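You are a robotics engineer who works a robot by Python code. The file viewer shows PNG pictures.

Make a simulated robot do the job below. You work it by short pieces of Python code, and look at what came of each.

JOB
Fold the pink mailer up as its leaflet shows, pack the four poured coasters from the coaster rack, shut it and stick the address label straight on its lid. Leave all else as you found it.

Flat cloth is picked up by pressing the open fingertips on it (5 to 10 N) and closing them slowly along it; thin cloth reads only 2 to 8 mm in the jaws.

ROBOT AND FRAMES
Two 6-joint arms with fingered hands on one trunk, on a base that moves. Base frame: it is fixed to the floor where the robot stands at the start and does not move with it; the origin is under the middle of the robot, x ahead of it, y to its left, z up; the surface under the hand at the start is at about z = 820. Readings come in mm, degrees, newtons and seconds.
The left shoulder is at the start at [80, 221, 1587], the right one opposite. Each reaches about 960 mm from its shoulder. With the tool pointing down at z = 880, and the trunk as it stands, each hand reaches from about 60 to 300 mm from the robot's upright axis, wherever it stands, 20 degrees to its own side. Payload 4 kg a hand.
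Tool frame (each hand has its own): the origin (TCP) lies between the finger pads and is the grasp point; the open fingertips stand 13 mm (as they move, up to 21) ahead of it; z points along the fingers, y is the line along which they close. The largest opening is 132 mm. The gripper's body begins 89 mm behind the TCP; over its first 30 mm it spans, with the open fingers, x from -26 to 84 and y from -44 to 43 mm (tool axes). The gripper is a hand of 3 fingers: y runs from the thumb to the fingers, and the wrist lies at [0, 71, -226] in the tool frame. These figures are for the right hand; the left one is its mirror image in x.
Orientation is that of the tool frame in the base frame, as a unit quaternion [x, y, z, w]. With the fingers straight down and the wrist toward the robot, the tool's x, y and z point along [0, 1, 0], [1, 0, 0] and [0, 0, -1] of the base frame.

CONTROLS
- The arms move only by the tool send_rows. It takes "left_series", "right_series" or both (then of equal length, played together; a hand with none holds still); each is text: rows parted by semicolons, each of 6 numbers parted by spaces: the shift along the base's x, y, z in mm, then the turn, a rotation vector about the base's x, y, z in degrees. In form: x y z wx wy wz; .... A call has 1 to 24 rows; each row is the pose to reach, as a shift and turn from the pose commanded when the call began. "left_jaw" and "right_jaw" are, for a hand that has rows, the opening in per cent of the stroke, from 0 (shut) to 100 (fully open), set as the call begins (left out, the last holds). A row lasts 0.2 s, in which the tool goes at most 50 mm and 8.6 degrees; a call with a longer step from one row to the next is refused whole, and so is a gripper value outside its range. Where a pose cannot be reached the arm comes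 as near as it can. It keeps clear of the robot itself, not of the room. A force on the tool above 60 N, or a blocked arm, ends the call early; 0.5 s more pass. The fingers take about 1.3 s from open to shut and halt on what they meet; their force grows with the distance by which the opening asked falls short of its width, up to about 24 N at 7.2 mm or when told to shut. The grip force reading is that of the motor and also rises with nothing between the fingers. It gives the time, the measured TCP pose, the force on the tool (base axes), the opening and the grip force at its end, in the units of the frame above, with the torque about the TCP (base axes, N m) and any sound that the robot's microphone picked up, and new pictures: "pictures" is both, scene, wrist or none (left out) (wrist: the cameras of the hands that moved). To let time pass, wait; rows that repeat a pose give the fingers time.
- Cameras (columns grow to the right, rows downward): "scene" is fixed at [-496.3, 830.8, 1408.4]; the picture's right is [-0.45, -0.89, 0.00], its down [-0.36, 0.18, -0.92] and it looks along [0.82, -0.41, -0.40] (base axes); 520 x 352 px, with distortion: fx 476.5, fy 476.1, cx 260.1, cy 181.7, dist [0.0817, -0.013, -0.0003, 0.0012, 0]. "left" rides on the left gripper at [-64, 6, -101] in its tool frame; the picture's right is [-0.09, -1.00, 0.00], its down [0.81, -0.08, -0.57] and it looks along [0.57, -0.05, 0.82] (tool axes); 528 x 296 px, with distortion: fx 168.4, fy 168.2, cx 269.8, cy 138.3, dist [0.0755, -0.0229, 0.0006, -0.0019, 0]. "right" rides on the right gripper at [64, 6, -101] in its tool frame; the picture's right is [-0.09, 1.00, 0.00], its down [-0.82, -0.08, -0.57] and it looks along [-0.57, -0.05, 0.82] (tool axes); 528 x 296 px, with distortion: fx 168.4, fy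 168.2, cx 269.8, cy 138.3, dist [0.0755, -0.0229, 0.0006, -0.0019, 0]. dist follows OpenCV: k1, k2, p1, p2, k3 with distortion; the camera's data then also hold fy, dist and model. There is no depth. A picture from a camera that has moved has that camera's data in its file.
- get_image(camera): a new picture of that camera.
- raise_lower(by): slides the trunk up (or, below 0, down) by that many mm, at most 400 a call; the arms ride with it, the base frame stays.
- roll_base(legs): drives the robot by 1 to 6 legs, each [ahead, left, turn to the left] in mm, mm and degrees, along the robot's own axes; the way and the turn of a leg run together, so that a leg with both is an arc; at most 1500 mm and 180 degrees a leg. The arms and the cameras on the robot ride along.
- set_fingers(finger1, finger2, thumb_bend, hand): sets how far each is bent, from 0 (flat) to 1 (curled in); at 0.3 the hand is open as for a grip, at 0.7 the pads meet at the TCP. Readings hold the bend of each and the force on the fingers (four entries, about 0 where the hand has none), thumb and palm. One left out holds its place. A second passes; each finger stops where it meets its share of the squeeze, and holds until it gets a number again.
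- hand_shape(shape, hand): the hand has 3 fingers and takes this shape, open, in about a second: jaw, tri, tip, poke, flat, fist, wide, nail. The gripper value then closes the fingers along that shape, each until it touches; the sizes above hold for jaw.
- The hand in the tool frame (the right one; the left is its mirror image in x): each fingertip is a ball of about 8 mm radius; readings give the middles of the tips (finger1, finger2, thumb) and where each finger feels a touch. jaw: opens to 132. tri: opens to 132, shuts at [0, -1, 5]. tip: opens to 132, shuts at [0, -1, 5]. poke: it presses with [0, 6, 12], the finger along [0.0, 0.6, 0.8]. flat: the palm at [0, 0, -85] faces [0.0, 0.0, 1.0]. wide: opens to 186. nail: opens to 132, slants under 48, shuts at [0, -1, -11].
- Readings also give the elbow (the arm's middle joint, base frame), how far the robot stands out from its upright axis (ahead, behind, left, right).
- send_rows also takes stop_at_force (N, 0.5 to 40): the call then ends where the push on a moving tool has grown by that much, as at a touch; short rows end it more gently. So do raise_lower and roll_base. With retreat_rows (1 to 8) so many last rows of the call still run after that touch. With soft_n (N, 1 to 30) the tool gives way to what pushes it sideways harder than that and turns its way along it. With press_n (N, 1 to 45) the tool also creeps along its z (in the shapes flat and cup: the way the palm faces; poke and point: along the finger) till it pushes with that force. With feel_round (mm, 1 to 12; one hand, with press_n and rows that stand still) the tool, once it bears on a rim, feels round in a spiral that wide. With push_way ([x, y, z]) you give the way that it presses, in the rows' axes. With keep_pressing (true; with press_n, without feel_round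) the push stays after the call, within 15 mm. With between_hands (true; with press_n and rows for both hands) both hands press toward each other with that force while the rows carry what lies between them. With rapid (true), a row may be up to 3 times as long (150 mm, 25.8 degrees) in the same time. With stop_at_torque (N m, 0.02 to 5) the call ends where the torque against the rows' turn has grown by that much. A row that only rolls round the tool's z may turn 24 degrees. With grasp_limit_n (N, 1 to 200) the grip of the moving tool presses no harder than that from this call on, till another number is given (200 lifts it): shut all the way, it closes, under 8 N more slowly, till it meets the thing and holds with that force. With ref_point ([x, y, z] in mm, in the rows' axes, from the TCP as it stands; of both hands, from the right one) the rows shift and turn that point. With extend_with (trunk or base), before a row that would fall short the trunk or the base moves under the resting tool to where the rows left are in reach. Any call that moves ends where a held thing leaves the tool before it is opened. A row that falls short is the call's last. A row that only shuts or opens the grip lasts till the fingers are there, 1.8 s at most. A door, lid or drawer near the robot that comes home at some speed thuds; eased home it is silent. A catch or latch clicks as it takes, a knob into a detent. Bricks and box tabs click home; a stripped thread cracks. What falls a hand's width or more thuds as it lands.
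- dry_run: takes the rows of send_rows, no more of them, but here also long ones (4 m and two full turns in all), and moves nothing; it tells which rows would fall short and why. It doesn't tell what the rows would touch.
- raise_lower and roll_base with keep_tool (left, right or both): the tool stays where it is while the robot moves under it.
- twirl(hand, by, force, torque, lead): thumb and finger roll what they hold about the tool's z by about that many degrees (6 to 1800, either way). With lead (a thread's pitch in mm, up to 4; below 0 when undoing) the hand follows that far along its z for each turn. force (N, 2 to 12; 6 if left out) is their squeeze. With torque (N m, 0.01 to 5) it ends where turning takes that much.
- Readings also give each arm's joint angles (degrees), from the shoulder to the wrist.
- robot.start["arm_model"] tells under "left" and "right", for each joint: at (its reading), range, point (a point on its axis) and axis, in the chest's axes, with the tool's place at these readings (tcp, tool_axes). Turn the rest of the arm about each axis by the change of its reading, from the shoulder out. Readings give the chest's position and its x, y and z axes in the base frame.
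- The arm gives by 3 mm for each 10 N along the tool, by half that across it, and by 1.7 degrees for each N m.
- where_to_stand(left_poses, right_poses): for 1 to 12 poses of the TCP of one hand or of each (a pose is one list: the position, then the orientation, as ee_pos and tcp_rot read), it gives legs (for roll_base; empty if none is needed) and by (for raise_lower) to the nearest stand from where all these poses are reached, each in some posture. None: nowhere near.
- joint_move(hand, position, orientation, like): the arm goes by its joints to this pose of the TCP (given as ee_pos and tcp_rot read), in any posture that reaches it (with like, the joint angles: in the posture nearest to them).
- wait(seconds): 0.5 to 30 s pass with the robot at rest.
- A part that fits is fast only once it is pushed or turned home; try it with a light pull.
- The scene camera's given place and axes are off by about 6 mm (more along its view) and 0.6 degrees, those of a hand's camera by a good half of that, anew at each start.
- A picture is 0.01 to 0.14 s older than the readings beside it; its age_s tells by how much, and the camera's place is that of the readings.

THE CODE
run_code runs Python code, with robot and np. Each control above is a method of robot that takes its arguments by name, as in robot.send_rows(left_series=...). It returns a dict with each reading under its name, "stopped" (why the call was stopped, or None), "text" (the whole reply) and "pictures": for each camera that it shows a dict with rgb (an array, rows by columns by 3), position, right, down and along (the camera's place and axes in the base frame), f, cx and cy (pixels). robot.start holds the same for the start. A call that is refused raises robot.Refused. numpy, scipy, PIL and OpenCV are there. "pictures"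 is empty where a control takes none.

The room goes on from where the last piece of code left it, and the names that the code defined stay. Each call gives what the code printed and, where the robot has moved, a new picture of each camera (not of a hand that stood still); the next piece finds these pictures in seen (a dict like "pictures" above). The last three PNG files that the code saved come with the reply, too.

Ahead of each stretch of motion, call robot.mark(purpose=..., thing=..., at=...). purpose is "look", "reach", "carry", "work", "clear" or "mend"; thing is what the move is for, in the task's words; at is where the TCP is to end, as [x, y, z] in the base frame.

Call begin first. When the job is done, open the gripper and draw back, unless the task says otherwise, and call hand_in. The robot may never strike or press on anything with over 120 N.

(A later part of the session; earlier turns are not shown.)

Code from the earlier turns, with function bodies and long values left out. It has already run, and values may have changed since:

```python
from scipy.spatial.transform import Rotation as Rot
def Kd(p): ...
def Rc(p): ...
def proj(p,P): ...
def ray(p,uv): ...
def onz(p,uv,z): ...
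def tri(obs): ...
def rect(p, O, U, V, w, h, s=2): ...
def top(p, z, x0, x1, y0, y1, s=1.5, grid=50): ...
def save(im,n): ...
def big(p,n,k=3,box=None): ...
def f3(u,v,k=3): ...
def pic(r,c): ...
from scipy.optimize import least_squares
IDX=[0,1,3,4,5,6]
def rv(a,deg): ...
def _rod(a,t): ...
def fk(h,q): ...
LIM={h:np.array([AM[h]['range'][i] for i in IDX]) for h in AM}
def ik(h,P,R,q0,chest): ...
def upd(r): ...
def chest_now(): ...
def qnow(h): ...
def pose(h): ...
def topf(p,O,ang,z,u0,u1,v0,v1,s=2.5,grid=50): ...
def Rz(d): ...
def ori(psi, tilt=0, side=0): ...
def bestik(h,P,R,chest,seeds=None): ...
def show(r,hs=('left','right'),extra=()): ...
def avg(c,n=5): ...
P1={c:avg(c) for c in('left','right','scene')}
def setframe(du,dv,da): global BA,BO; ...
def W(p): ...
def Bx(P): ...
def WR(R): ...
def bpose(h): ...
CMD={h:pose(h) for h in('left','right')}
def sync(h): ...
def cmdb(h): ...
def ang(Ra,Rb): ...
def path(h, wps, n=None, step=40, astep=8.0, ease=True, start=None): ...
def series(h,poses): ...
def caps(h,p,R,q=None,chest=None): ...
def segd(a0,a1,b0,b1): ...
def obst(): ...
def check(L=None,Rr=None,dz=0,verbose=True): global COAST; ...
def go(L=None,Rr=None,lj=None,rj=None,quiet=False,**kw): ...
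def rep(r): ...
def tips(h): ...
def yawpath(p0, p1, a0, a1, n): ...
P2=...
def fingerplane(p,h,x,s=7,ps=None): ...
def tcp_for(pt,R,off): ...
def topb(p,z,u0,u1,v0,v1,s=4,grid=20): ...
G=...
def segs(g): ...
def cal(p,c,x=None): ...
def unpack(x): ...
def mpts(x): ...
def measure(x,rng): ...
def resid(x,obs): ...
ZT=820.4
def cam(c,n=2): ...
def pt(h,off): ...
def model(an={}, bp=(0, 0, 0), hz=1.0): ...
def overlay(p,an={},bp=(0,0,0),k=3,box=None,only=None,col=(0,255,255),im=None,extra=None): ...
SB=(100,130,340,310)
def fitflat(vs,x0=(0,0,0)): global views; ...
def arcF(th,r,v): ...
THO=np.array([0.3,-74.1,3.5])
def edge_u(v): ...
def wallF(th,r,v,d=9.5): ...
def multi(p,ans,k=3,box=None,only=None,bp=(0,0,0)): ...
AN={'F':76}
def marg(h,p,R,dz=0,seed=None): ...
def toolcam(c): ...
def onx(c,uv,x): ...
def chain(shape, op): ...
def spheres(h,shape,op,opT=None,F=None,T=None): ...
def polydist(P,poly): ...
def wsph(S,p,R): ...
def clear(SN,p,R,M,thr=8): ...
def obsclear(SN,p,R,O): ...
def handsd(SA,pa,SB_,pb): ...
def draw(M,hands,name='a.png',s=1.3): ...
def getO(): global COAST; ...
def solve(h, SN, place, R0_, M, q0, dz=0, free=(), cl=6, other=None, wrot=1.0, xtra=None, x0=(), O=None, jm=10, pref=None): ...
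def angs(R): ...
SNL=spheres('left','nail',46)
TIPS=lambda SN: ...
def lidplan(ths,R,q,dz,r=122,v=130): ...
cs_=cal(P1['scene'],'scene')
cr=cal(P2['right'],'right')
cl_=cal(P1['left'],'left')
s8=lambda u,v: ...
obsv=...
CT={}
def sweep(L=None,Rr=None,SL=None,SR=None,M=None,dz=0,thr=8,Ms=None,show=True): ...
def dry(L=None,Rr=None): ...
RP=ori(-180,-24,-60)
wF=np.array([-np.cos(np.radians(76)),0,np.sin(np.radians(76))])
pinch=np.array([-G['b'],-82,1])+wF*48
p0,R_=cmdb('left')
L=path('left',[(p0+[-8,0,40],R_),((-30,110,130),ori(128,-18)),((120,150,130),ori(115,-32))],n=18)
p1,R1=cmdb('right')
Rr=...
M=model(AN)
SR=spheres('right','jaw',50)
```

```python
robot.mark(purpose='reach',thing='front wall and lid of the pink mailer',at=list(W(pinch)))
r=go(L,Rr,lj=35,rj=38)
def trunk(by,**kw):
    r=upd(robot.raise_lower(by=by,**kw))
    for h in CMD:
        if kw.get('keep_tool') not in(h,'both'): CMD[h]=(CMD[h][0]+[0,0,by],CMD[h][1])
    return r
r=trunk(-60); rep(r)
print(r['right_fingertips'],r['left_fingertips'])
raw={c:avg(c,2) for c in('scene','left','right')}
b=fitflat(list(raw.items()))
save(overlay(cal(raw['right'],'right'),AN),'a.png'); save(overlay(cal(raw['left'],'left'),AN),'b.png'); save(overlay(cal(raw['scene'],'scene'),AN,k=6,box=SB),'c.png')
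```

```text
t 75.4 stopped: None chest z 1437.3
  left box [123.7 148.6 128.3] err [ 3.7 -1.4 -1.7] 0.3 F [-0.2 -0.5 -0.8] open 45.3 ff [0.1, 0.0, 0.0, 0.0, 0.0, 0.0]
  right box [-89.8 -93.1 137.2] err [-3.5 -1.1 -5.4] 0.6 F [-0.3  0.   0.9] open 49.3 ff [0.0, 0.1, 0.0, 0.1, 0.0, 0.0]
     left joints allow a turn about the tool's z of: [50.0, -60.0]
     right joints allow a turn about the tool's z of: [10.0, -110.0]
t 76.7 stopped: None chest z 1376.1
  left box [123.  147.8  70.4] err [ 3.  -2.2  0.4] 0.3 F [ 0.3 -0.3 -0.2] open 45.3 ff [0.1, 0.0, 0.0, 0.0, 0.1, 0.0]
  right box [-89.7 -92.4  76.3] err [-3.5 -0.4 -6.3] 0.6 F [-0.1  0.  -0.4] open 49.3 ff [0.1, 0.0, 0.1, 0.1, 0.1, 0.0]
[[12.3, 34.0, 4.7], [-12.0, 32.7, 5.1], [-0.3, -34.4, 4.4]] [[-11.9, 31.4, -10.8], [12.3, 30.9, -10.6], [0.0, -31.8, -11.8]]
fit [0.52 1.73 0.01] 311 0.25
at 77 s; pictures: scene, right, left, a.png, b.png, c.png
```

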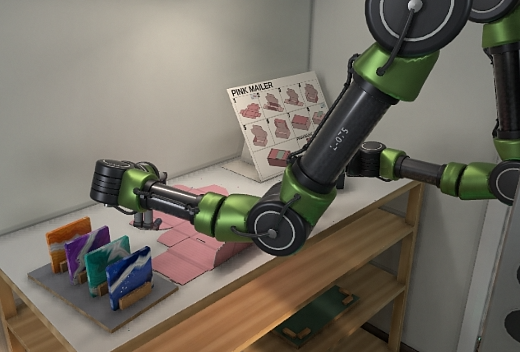

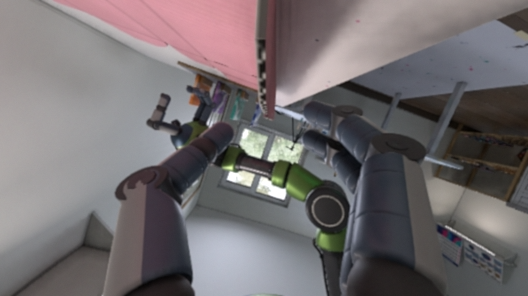

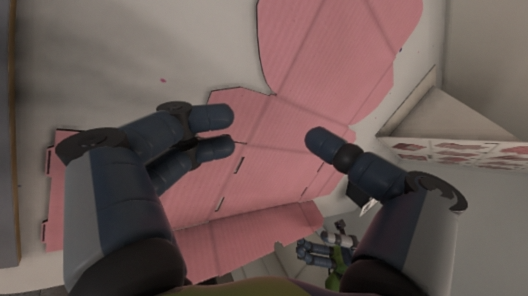

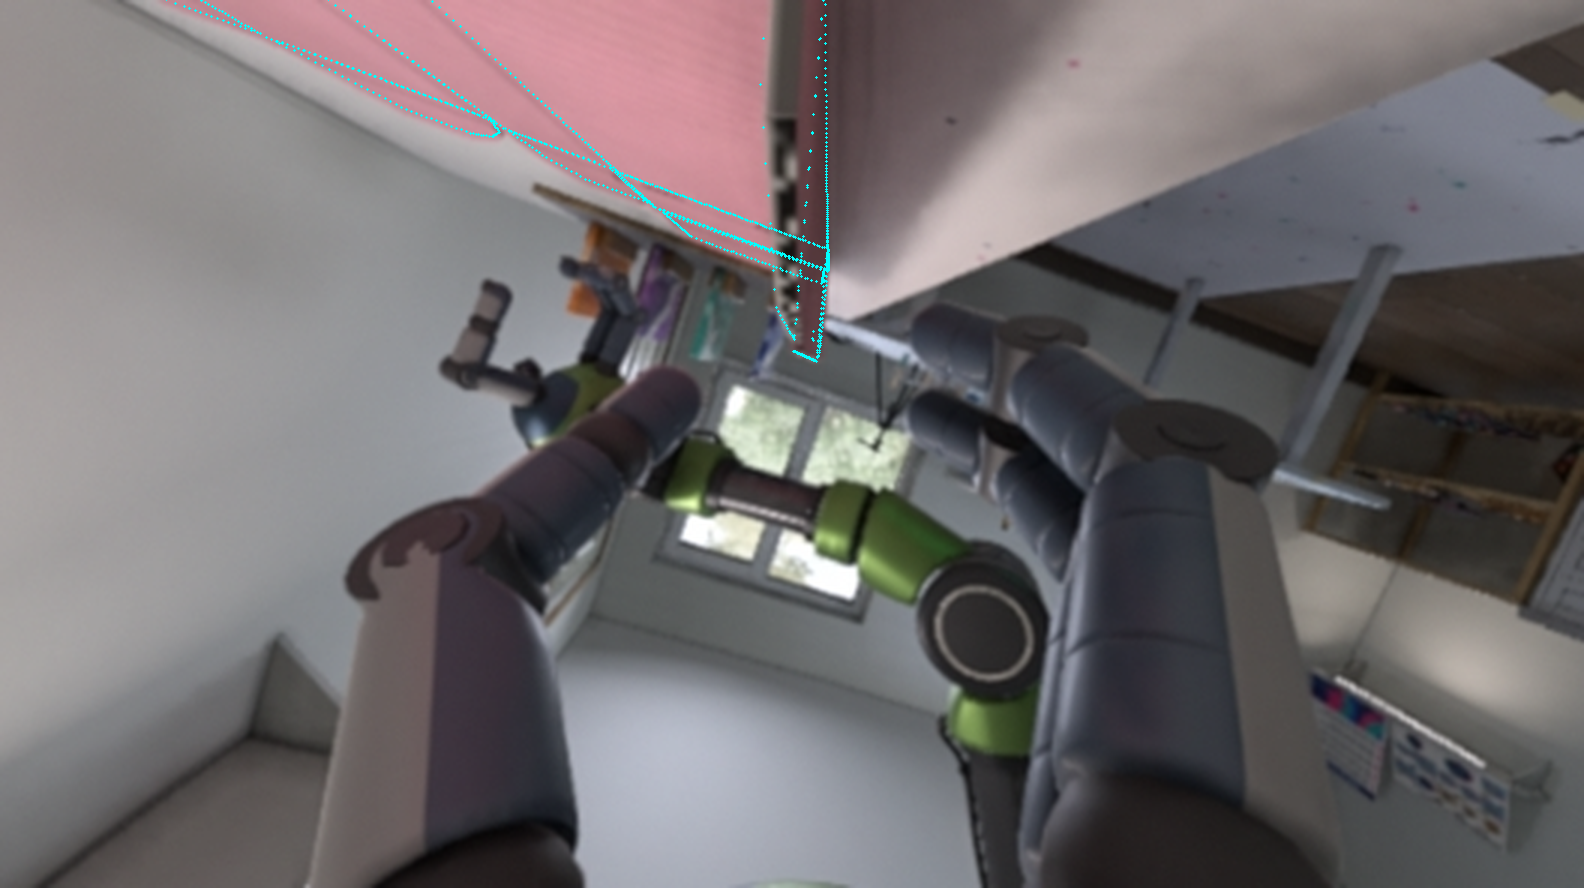

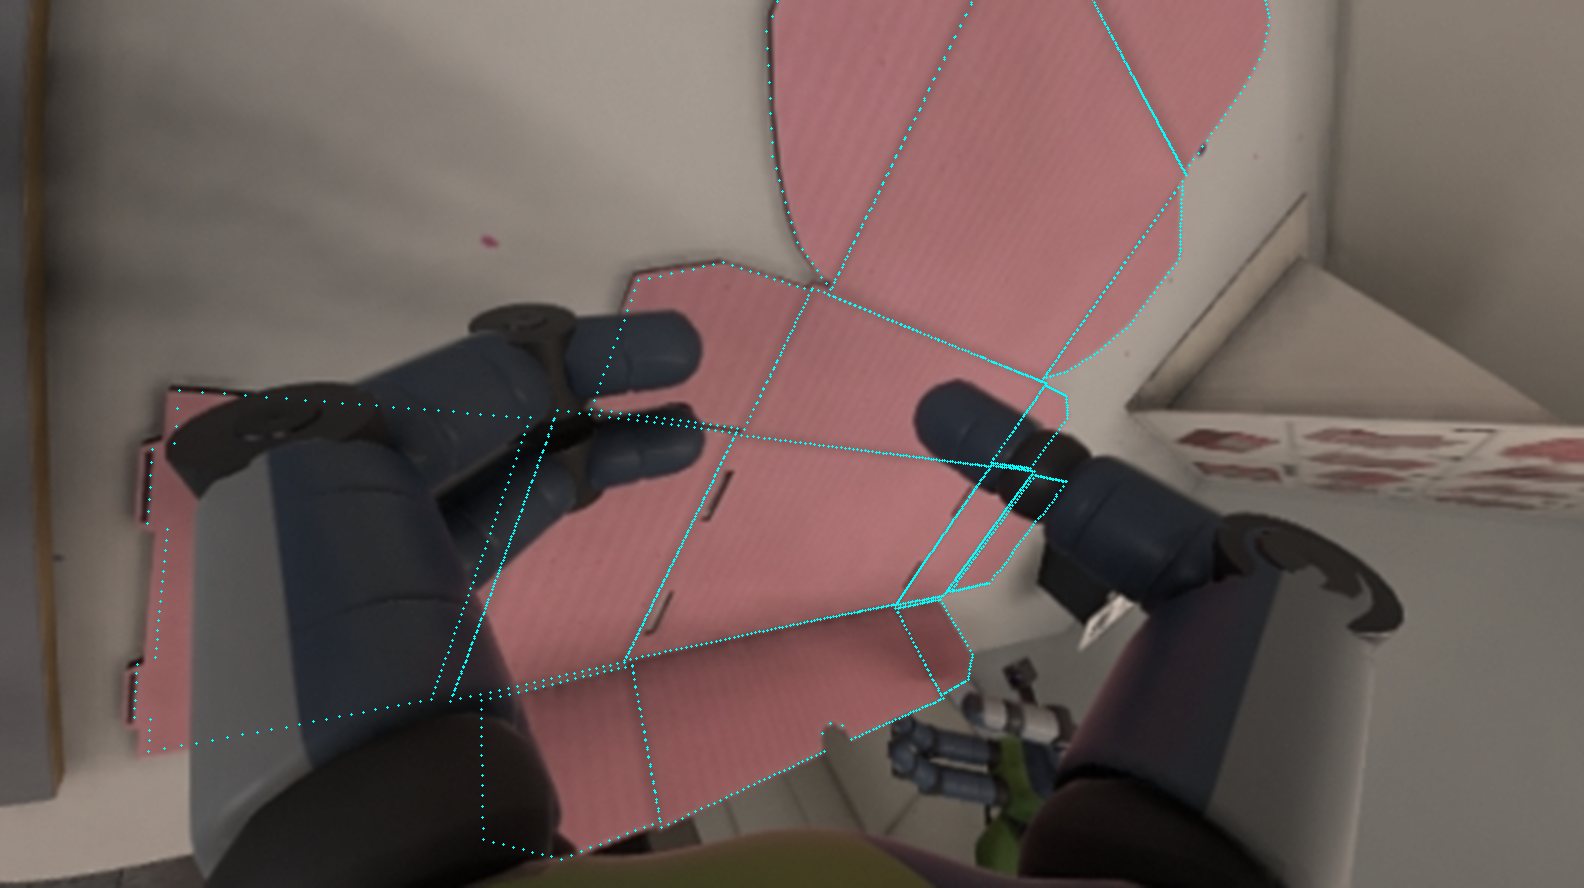

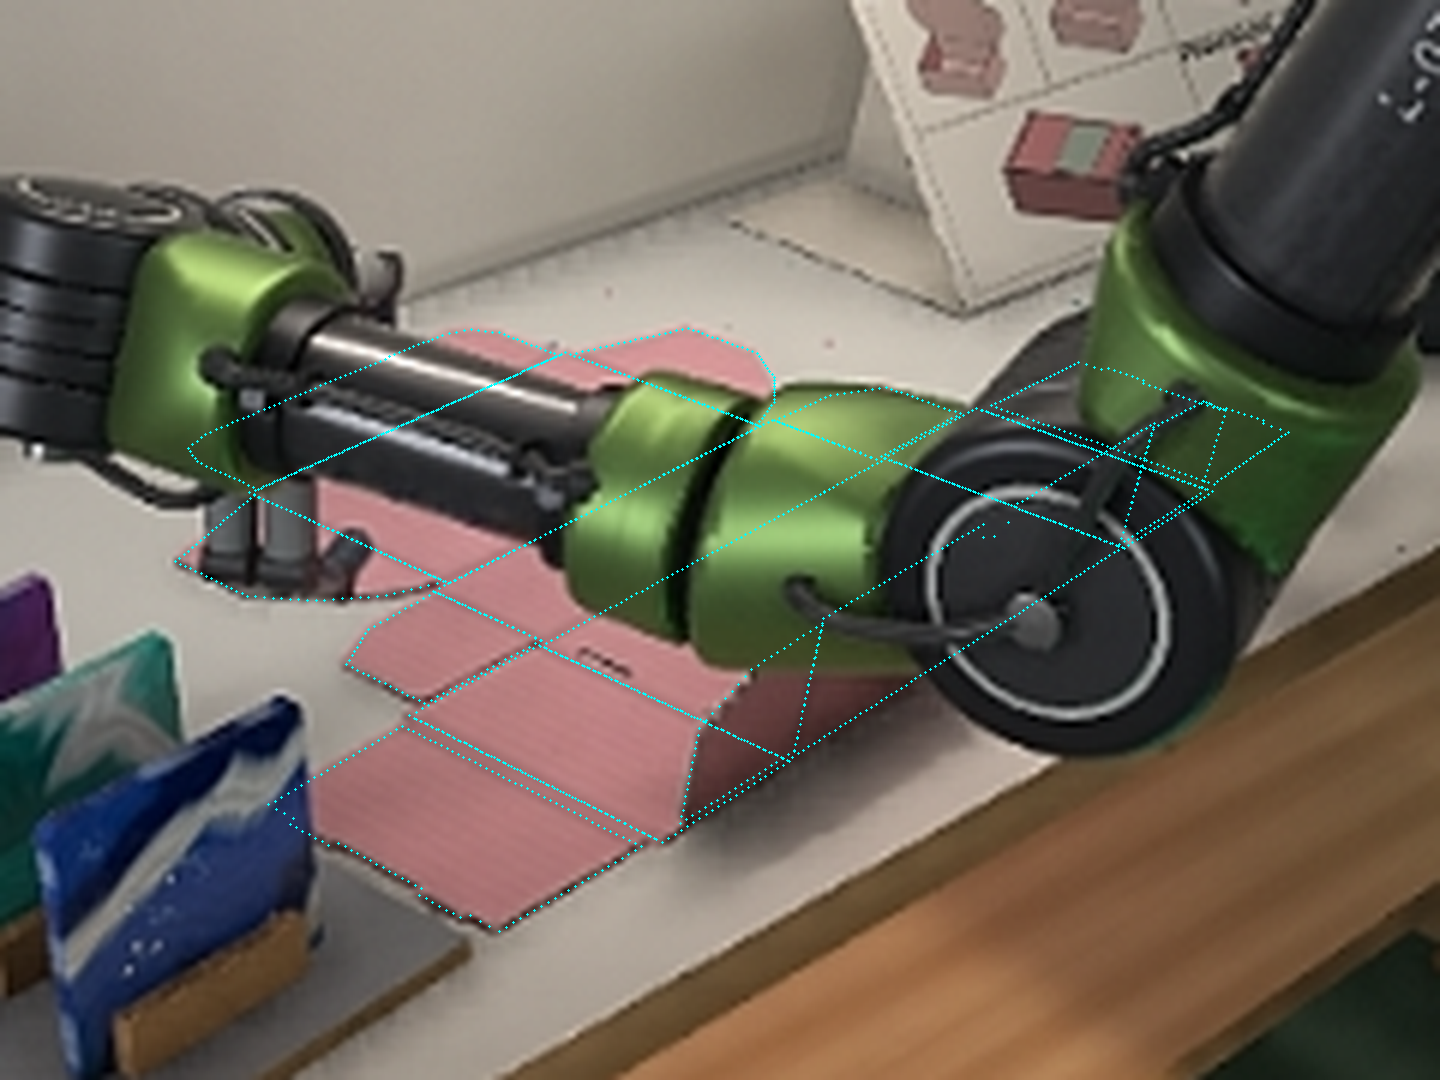

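```python
setframe(0.5,1.7,0); sync('left'); sync('right')
RK=ori(112,-40)
L=path('left',[((178,165,55),RK)],n=4)
Rr=path('right',[(pinch,RP)],n=4)
sweep(L,Rr,SNL,SR,M); dry(L,Rr)
r=go(L,Rr)
r=go(None,[cmdb('right')],rj=0,grasp_limit_n=12); print(r['right_fingertips'],r['right_grip_force'])
robot.mark(purpose='work',thing='pink mailer, lifting its front',at=list(W(pinch+[9,0,90])))
Rr=[(pinch+[z*z/800,0,z],RP) for z in(6,18,36,56,74,86,90)]
r=go(None,Rr)
pl_=cam('left'); ps_=cam('scene')
def lifted(hh,roll=0):
    a=np.degrees(np.arcsin(hh/392.)); return (326-326*np.cos(np.radians(a)),0,0,326*np.sin(np.radians(a)),roll,a)
save(overlay(pl_,{'F':54},lifted(88)),'b.png'); save(overlay(ps_,{'F':54},lifted(88),k=6,box=SB),'c.png')
```

```text
4 rows {'l wrist-coast': (22.5, 3)}
  end q {'left': [15, 37, 43, 81, -85, 81], 'right': [3, -22, 106, 89, -41, 140]}
dry: ['every row is in reach']
t 78.9 stopped: None chest z 1376.3
  left box [177.3 165.5  53.3] err [-0.7  0.5 -1.7] 0.4 F [-0.1  0.  -0.9] open 45.3 ff [0.0, 0.1, 0.0, 0.0, 0.0, 0.0]
  right box [-77.7 -82.8  47.5] err [ 0.6 -0.8 -0.1] 0.3 F [ 0.4 -1.3 -0.5] open 49.3 ff [0.1, 0.0, 0.1, 0.1, 0.0, 0.1]
     left joints allow a turn about the tool's z of: [30.0, -70.0]
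     right joints allow a turn about the tool's z of: [10.0, -120.0]
t 81.1 stopped: None chest z 1376.3
  left box [177.4 165.6  53.2] err [-0.6  0.6 -1.8] 0.3 F [-0.5  0.  -0.3] open 45.3 ff [0.0, 0.1, 0.0, 0.1, 0.0, 0.1]
  right box [-77.5 -82.9  47.3] err [ 0.8 -0.9 -0.3] 0.2 F [-0.1 -0.4  0.4] open 0.0 ff [4.1, 3.6, 0.1, 0.0, 7.4, 0.0]
     left_mean force: [0.15, 0.01, 0.0]
     right_mean force: [-0.1, 0.04, -0.13]
     right_touch: [[11.1, 6.0, 6.1], [-10.8, 3.2, 6.2], [-0.9, 0.5, 3.7]]
     right joints allow a turn about the tool's z of: [10.0, -120.0]
[[12.2, 12.0, 4.4], [-11.9, 9.3, 4.5], [0.4, -6.3, 5.6]] 11.8
t 83.1 stopped: None chest z 1376.3
  left box [177.4 165.5  53.2] err [-0.6  0.5 -1.8] 0.4 F [-0.2  0.2  0.5] open 45.3 ff [0.1, 0.0, 0.0, 0.1, 0.0, 0.0]
  right box [-69.3 -81.9 135.9] err [-1.2  0.1 -1.7] 0.1 F [-0.1  0.3 -1.1] open 0.0 ff [6.7, 5.2, 0.0, 0.0, 11.9, 0.0]
     right_touch: [[12.1, 4.8, 6.4], [-11.5, 3.5, 4.9], [-0.9, 1.8, 4.2]]
     right joints allow a turn about the tool's z of: [0.0, -120.0]
at 83 s; pictures: scene, right, left, b.png, c.png
```

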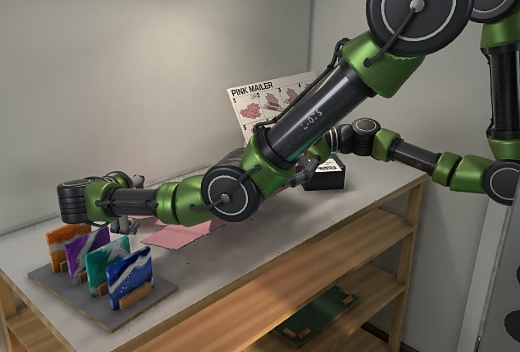

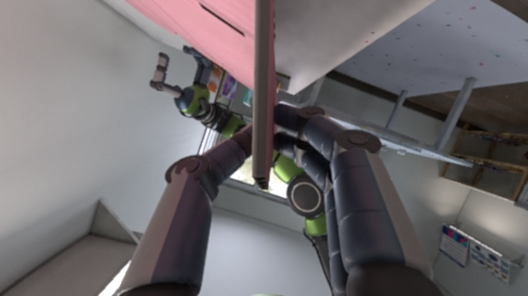

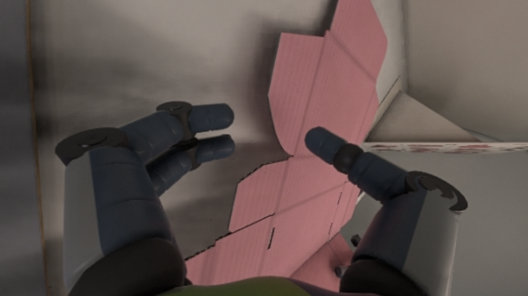

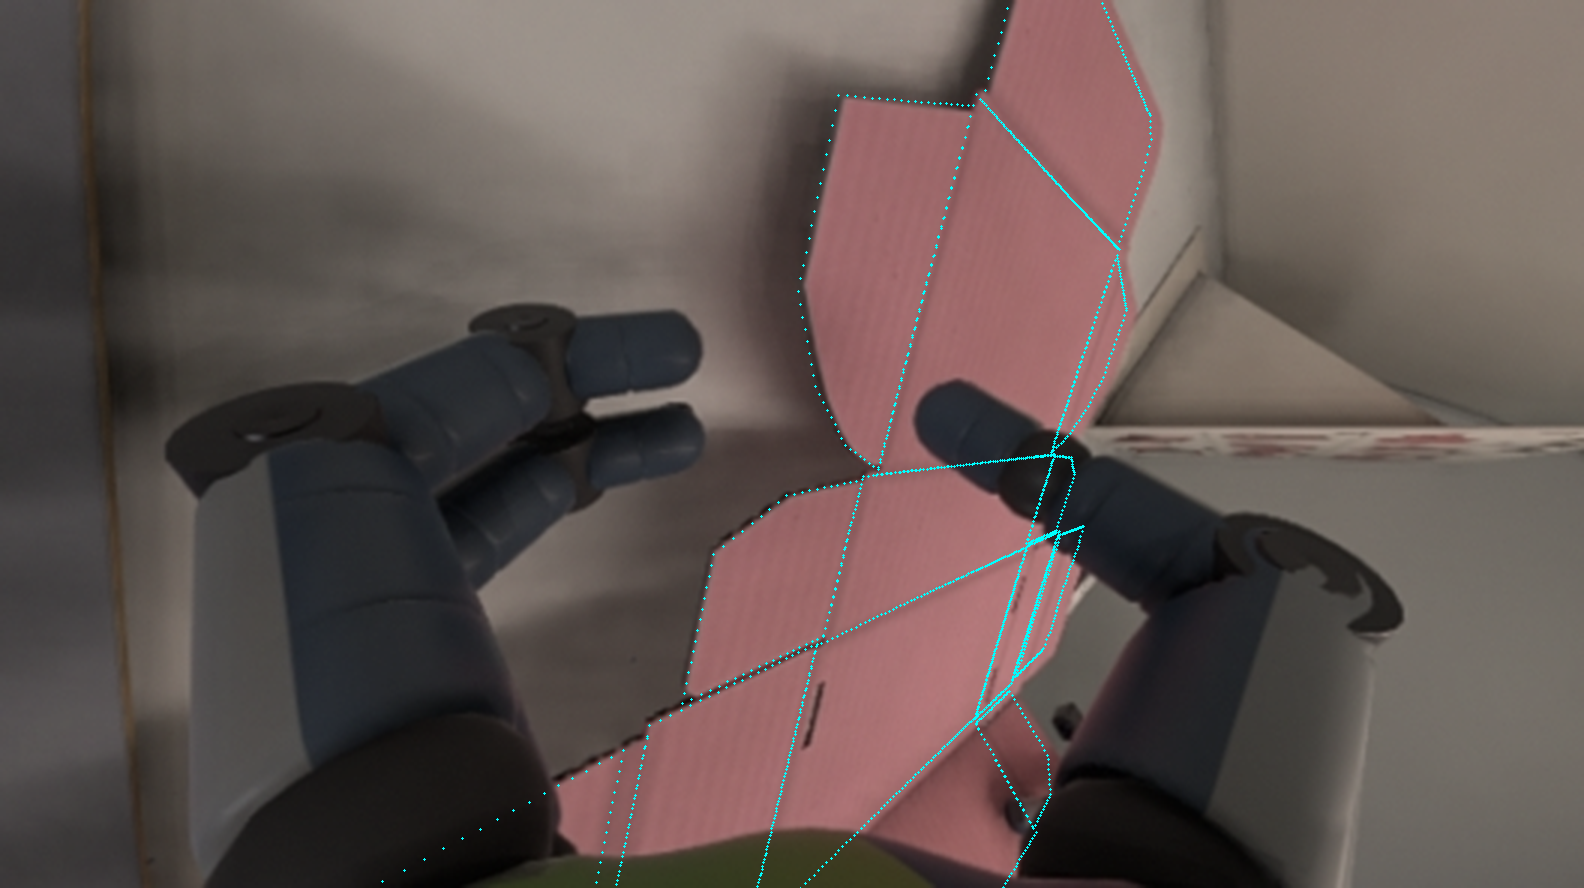

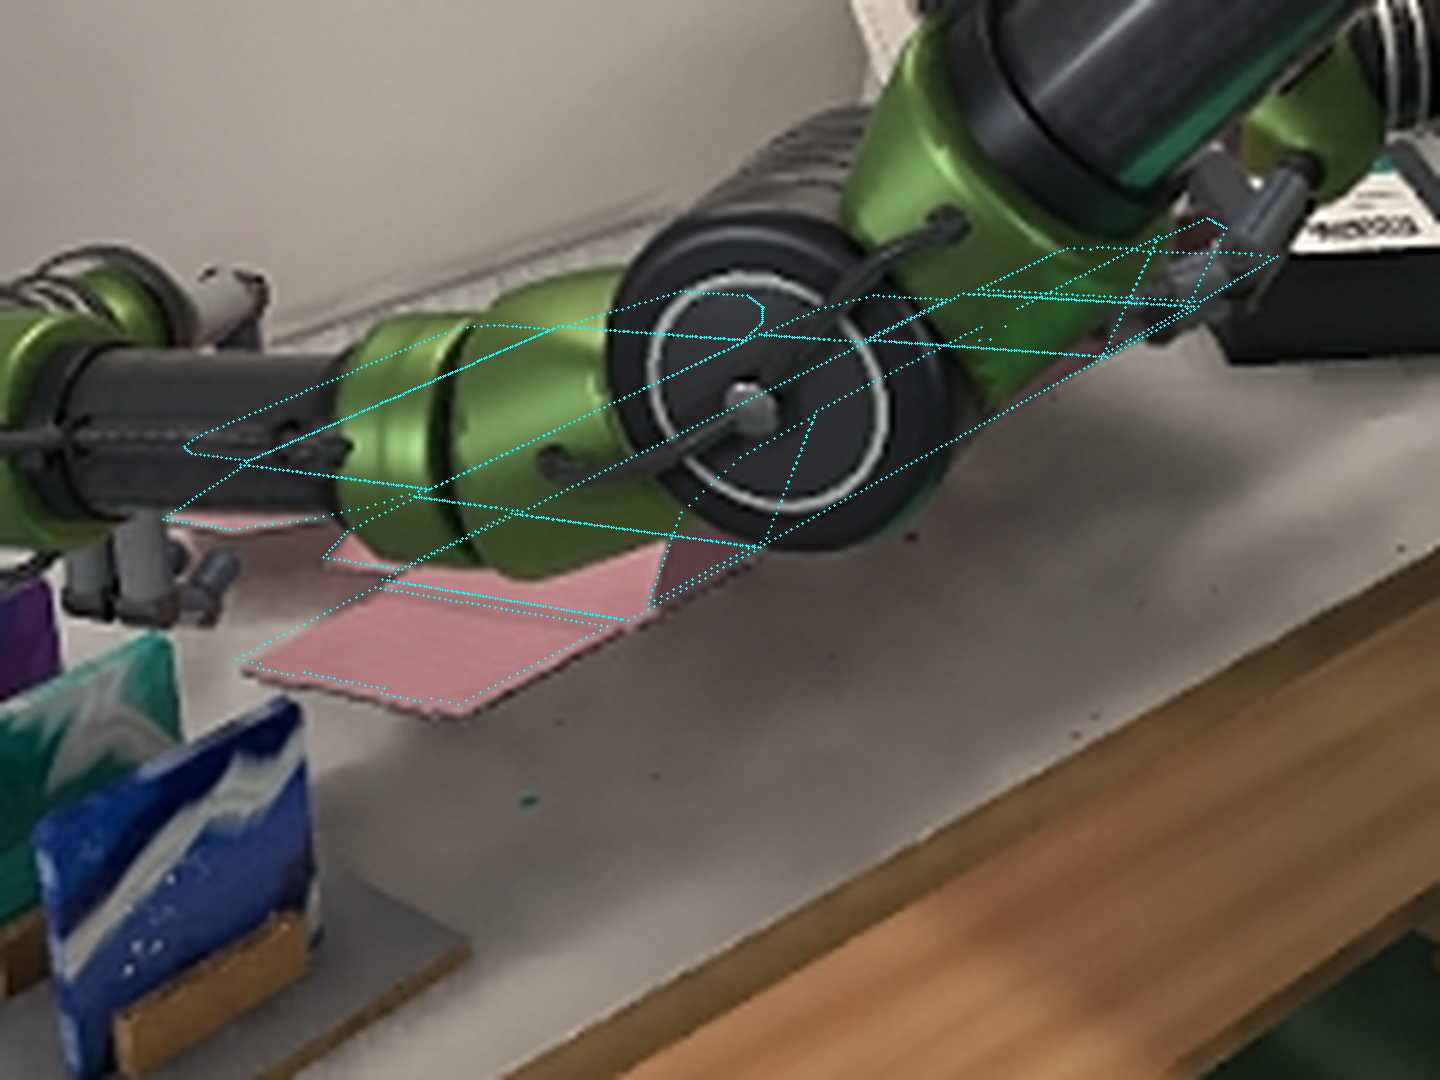

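```python
sync('left')
tp=TIPS(SNL); mid=(tp['f1']+tp['f2'])/2
RK=ori(112,-37)
hook=tcp_for((190,136,13.5),RK,mid)
L=path('left',[(hook+[-8,38,1],RK),(hook,RK)],n=5)
Ml=model({'F':54},lifted(86))
sweep(L,None,SNL,spheres('right','jaw',3),Ml); ok=dry(L)
robot.mark(purpose='reach',thing='lid wing of the pink mailer',at=list(W(hook)))
r=go(L); print(np.round(tips('left'),1))
pl_=cam('left'); save(overlay(pl_,{'F':54},lifted(88)),'b.png')
```

```text
5 rows {'l wrist-coast': (5.1, 2), 'r J7': (10.0, 4), 'l f23-table': (4.3, 4), 'l f22-table': (2.4, 4), 'l f12-table': (2.4, 4), 'l f13-table': (4.3, 4), 'l f2tip-table': (5.5, 4), 'l f1tip-table': (5.5, 4), 'l f1tip-Wl': (5.8, 4), 'l f13-Wl': (6.3, 4), 'l f12-Wl': (6.4, 4)}
  end q {'left': [8, 42, 30, 80, -77, 74], 'right': [3, -21, 121, 72, -44, 162]}
dry: ['every row is in reach']
t 84.6 stopped: None chest z 1376.3
  left box [202.7 106.5  24.4] err [ 0.8 -0.1  0.8] 0.6 F [ 0.4 -0.2  0.4] open 45.3 ff [0.1, 0.0, 0.0, 0.0, 0.0, 0.0]
  right box [-69.3 -82.3 135.8] err [-1.2 -0.3 -1.8] 0.1 F [-0.5 -1.3  0.1] open 0.0 ff [6.7, 5.7, 0.1, 0.0, 12.1, 0.0]
     right_touch: [[12.6, 4.7, 5.6], [-11.4, 3.6, 4.7], [-1.0, 1.8, 4.5]]
     left joints allow a turn about the tool's z of: [10.0, -70.0]
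[[201.7 140.1  13.9]
 [179.5 130.4  14.1]
 [209.7  89.8  53.1]]
at 85 s; pictures: scene, left, b.png
```

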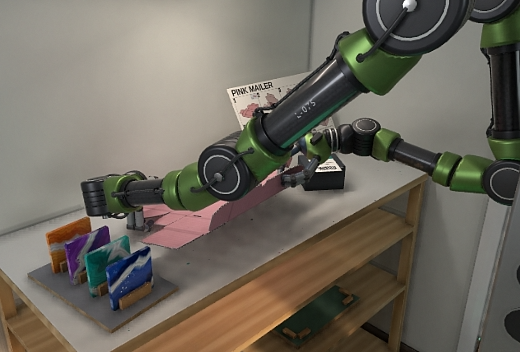

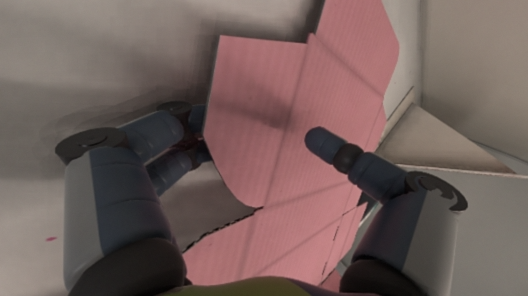

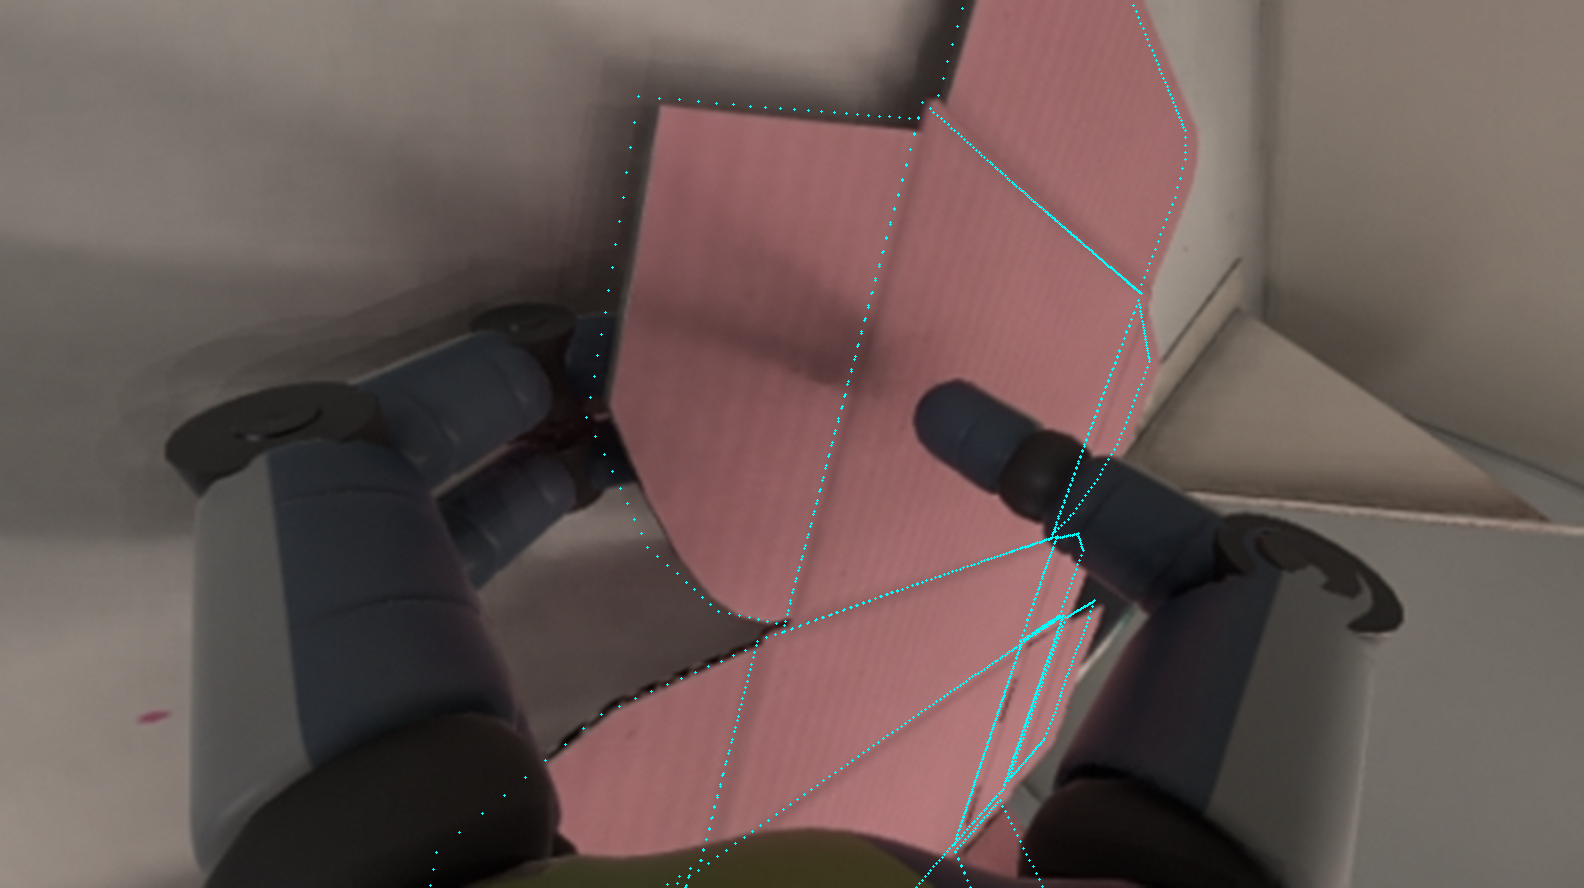

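```python
robot.mark(purpose='work',thing='pink mailer, setting its front down',at=list(W(pinch)))
Rr=[(pinch+[z*z/800,0,z],RP) for z in(82,66,46,26,12,4,3)]
r=go(None,Rr)
robot.mark(purpose='reach',thing='floor of the pink mailer, to hold it',at=list(W([-18,-156,13])))
RT=ori(-90,2.5); hold=tcp_for((-18,-82,24),RT,THO)
p1,R1=cmdb('right')
Rr=[(p1,R1),(p1+[-1,0,2],R1)]+path('right',[(p1+[-12,-12,55],R1),((-70,-120,135),ori(-150,-14,-42)),((-28,-150,105),ori(-108,-2,-10)),(hold+[0,0,25],RT),(hold,RT)],start=(p1+[-1,0,2],R1),step=40)
SRs=[spheres('right','jaw',o) for o in(20,40,60,80,100,120,132)]
Mi=model({'F':72},(0,0,0,5,0,-4.5))
res=sweep(None,Rr,SNL,SRs,Mi); dry(None,Rr)
```

```text
t 86.4 stopped: None chest z 1376.3
  left box [202.4 106.1  24.8] err [ 0.5 -0.5  1.2] 0.4 F [-0.4  0.8 -1.5] open 45.6 ff [0.1, 0.6, 0.0, 0.0, 0.0, 0.0]
  right box [-78.6 -80.7  49.9] err [-0.4  1.3 -0.7] 0.3 F [-0.4 -0.   0. ] open 0.0 ff [5.3, 7.1, 0.1, 0.1, 12.2, 0.0]
     left_touch: [-, [12.2, 26.6, -16.7], -]
     right_touch: [[12.2, 5.6, 5.6], [-10.1, 4.1, 4.3], [-0.2, 0.9, 4.9]]
     right joints allow a turn about the tool's z of: [10.0, -120.0]
17 rows {'r f1tip-F': (0.0, 0), 'r f23-F': (4.2, 0), 'r f2tip-F': (0.6, 0), 'r f13-F': (3.7, 0), 'r J7': (7.1, 6), 'r J6': (11.8, 13)}
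  end q {'left': [8, 41, 31, 80, -77, 75], 'right': [-5, 5, 104, 38, -100, 108]}
dry: ['every row is in reach']
at 86 s; pictures: scene, right
```

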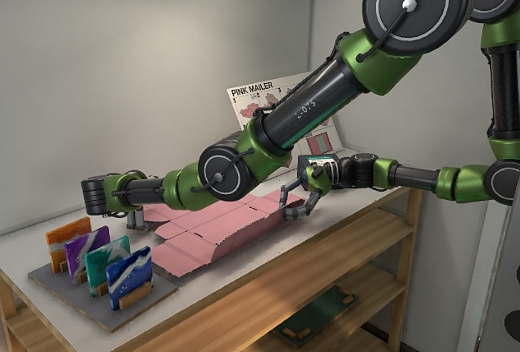

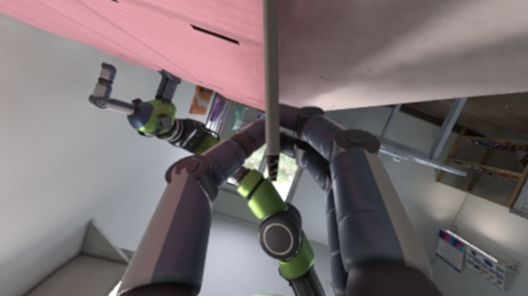

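```python
r=go(None,Rr,rj=100)
pr_=cam('right'); pl_=cam('left'); ps_=cam('scene')
bpi=(0,0,0,5.5,0,-4.5)
save(overlay(pr_,{'F':75},bpi),'a.png');save(overlay(pl_,{'F':75},bpi),'b.png'); save(overlay(ps_,{'F':75},bpi,k=6,box=SB),'c.png'); print(np.round(tips('right'),1))
```

```text
t 91.8 stopped: None chest z 1376.7
  left box [202.7 106.6  24.2] err [ 0.9 -0.   0.6] 0.4 F [ 0.4 -0.1 -0.4] open 45.8 ff [0.1, 0.4, 0.0, 0.0, 0.0, 0.0]
  right box [ -17.7 -156.2   29.8] err [ 0.6 -0.3 -0.9] 0.5 F [-0.3 -0.3  0.2] open 132.0 ff [0.0, 0.0, 0.1, 0.1, 0.1, 0.0]
     left_touch: [-, [11.8, 26.9, -16.7], -]
     right joints allow a turn about the tool's z of: [60.0, -20.0]
[[  -5.5 -230.5   28.1]
 [ -30.1 -230.2   28.1]
 [ -17.1  -81.1   23.5]]
at 92 s; pictures: scene, right, a.png, b.png, c.png
```

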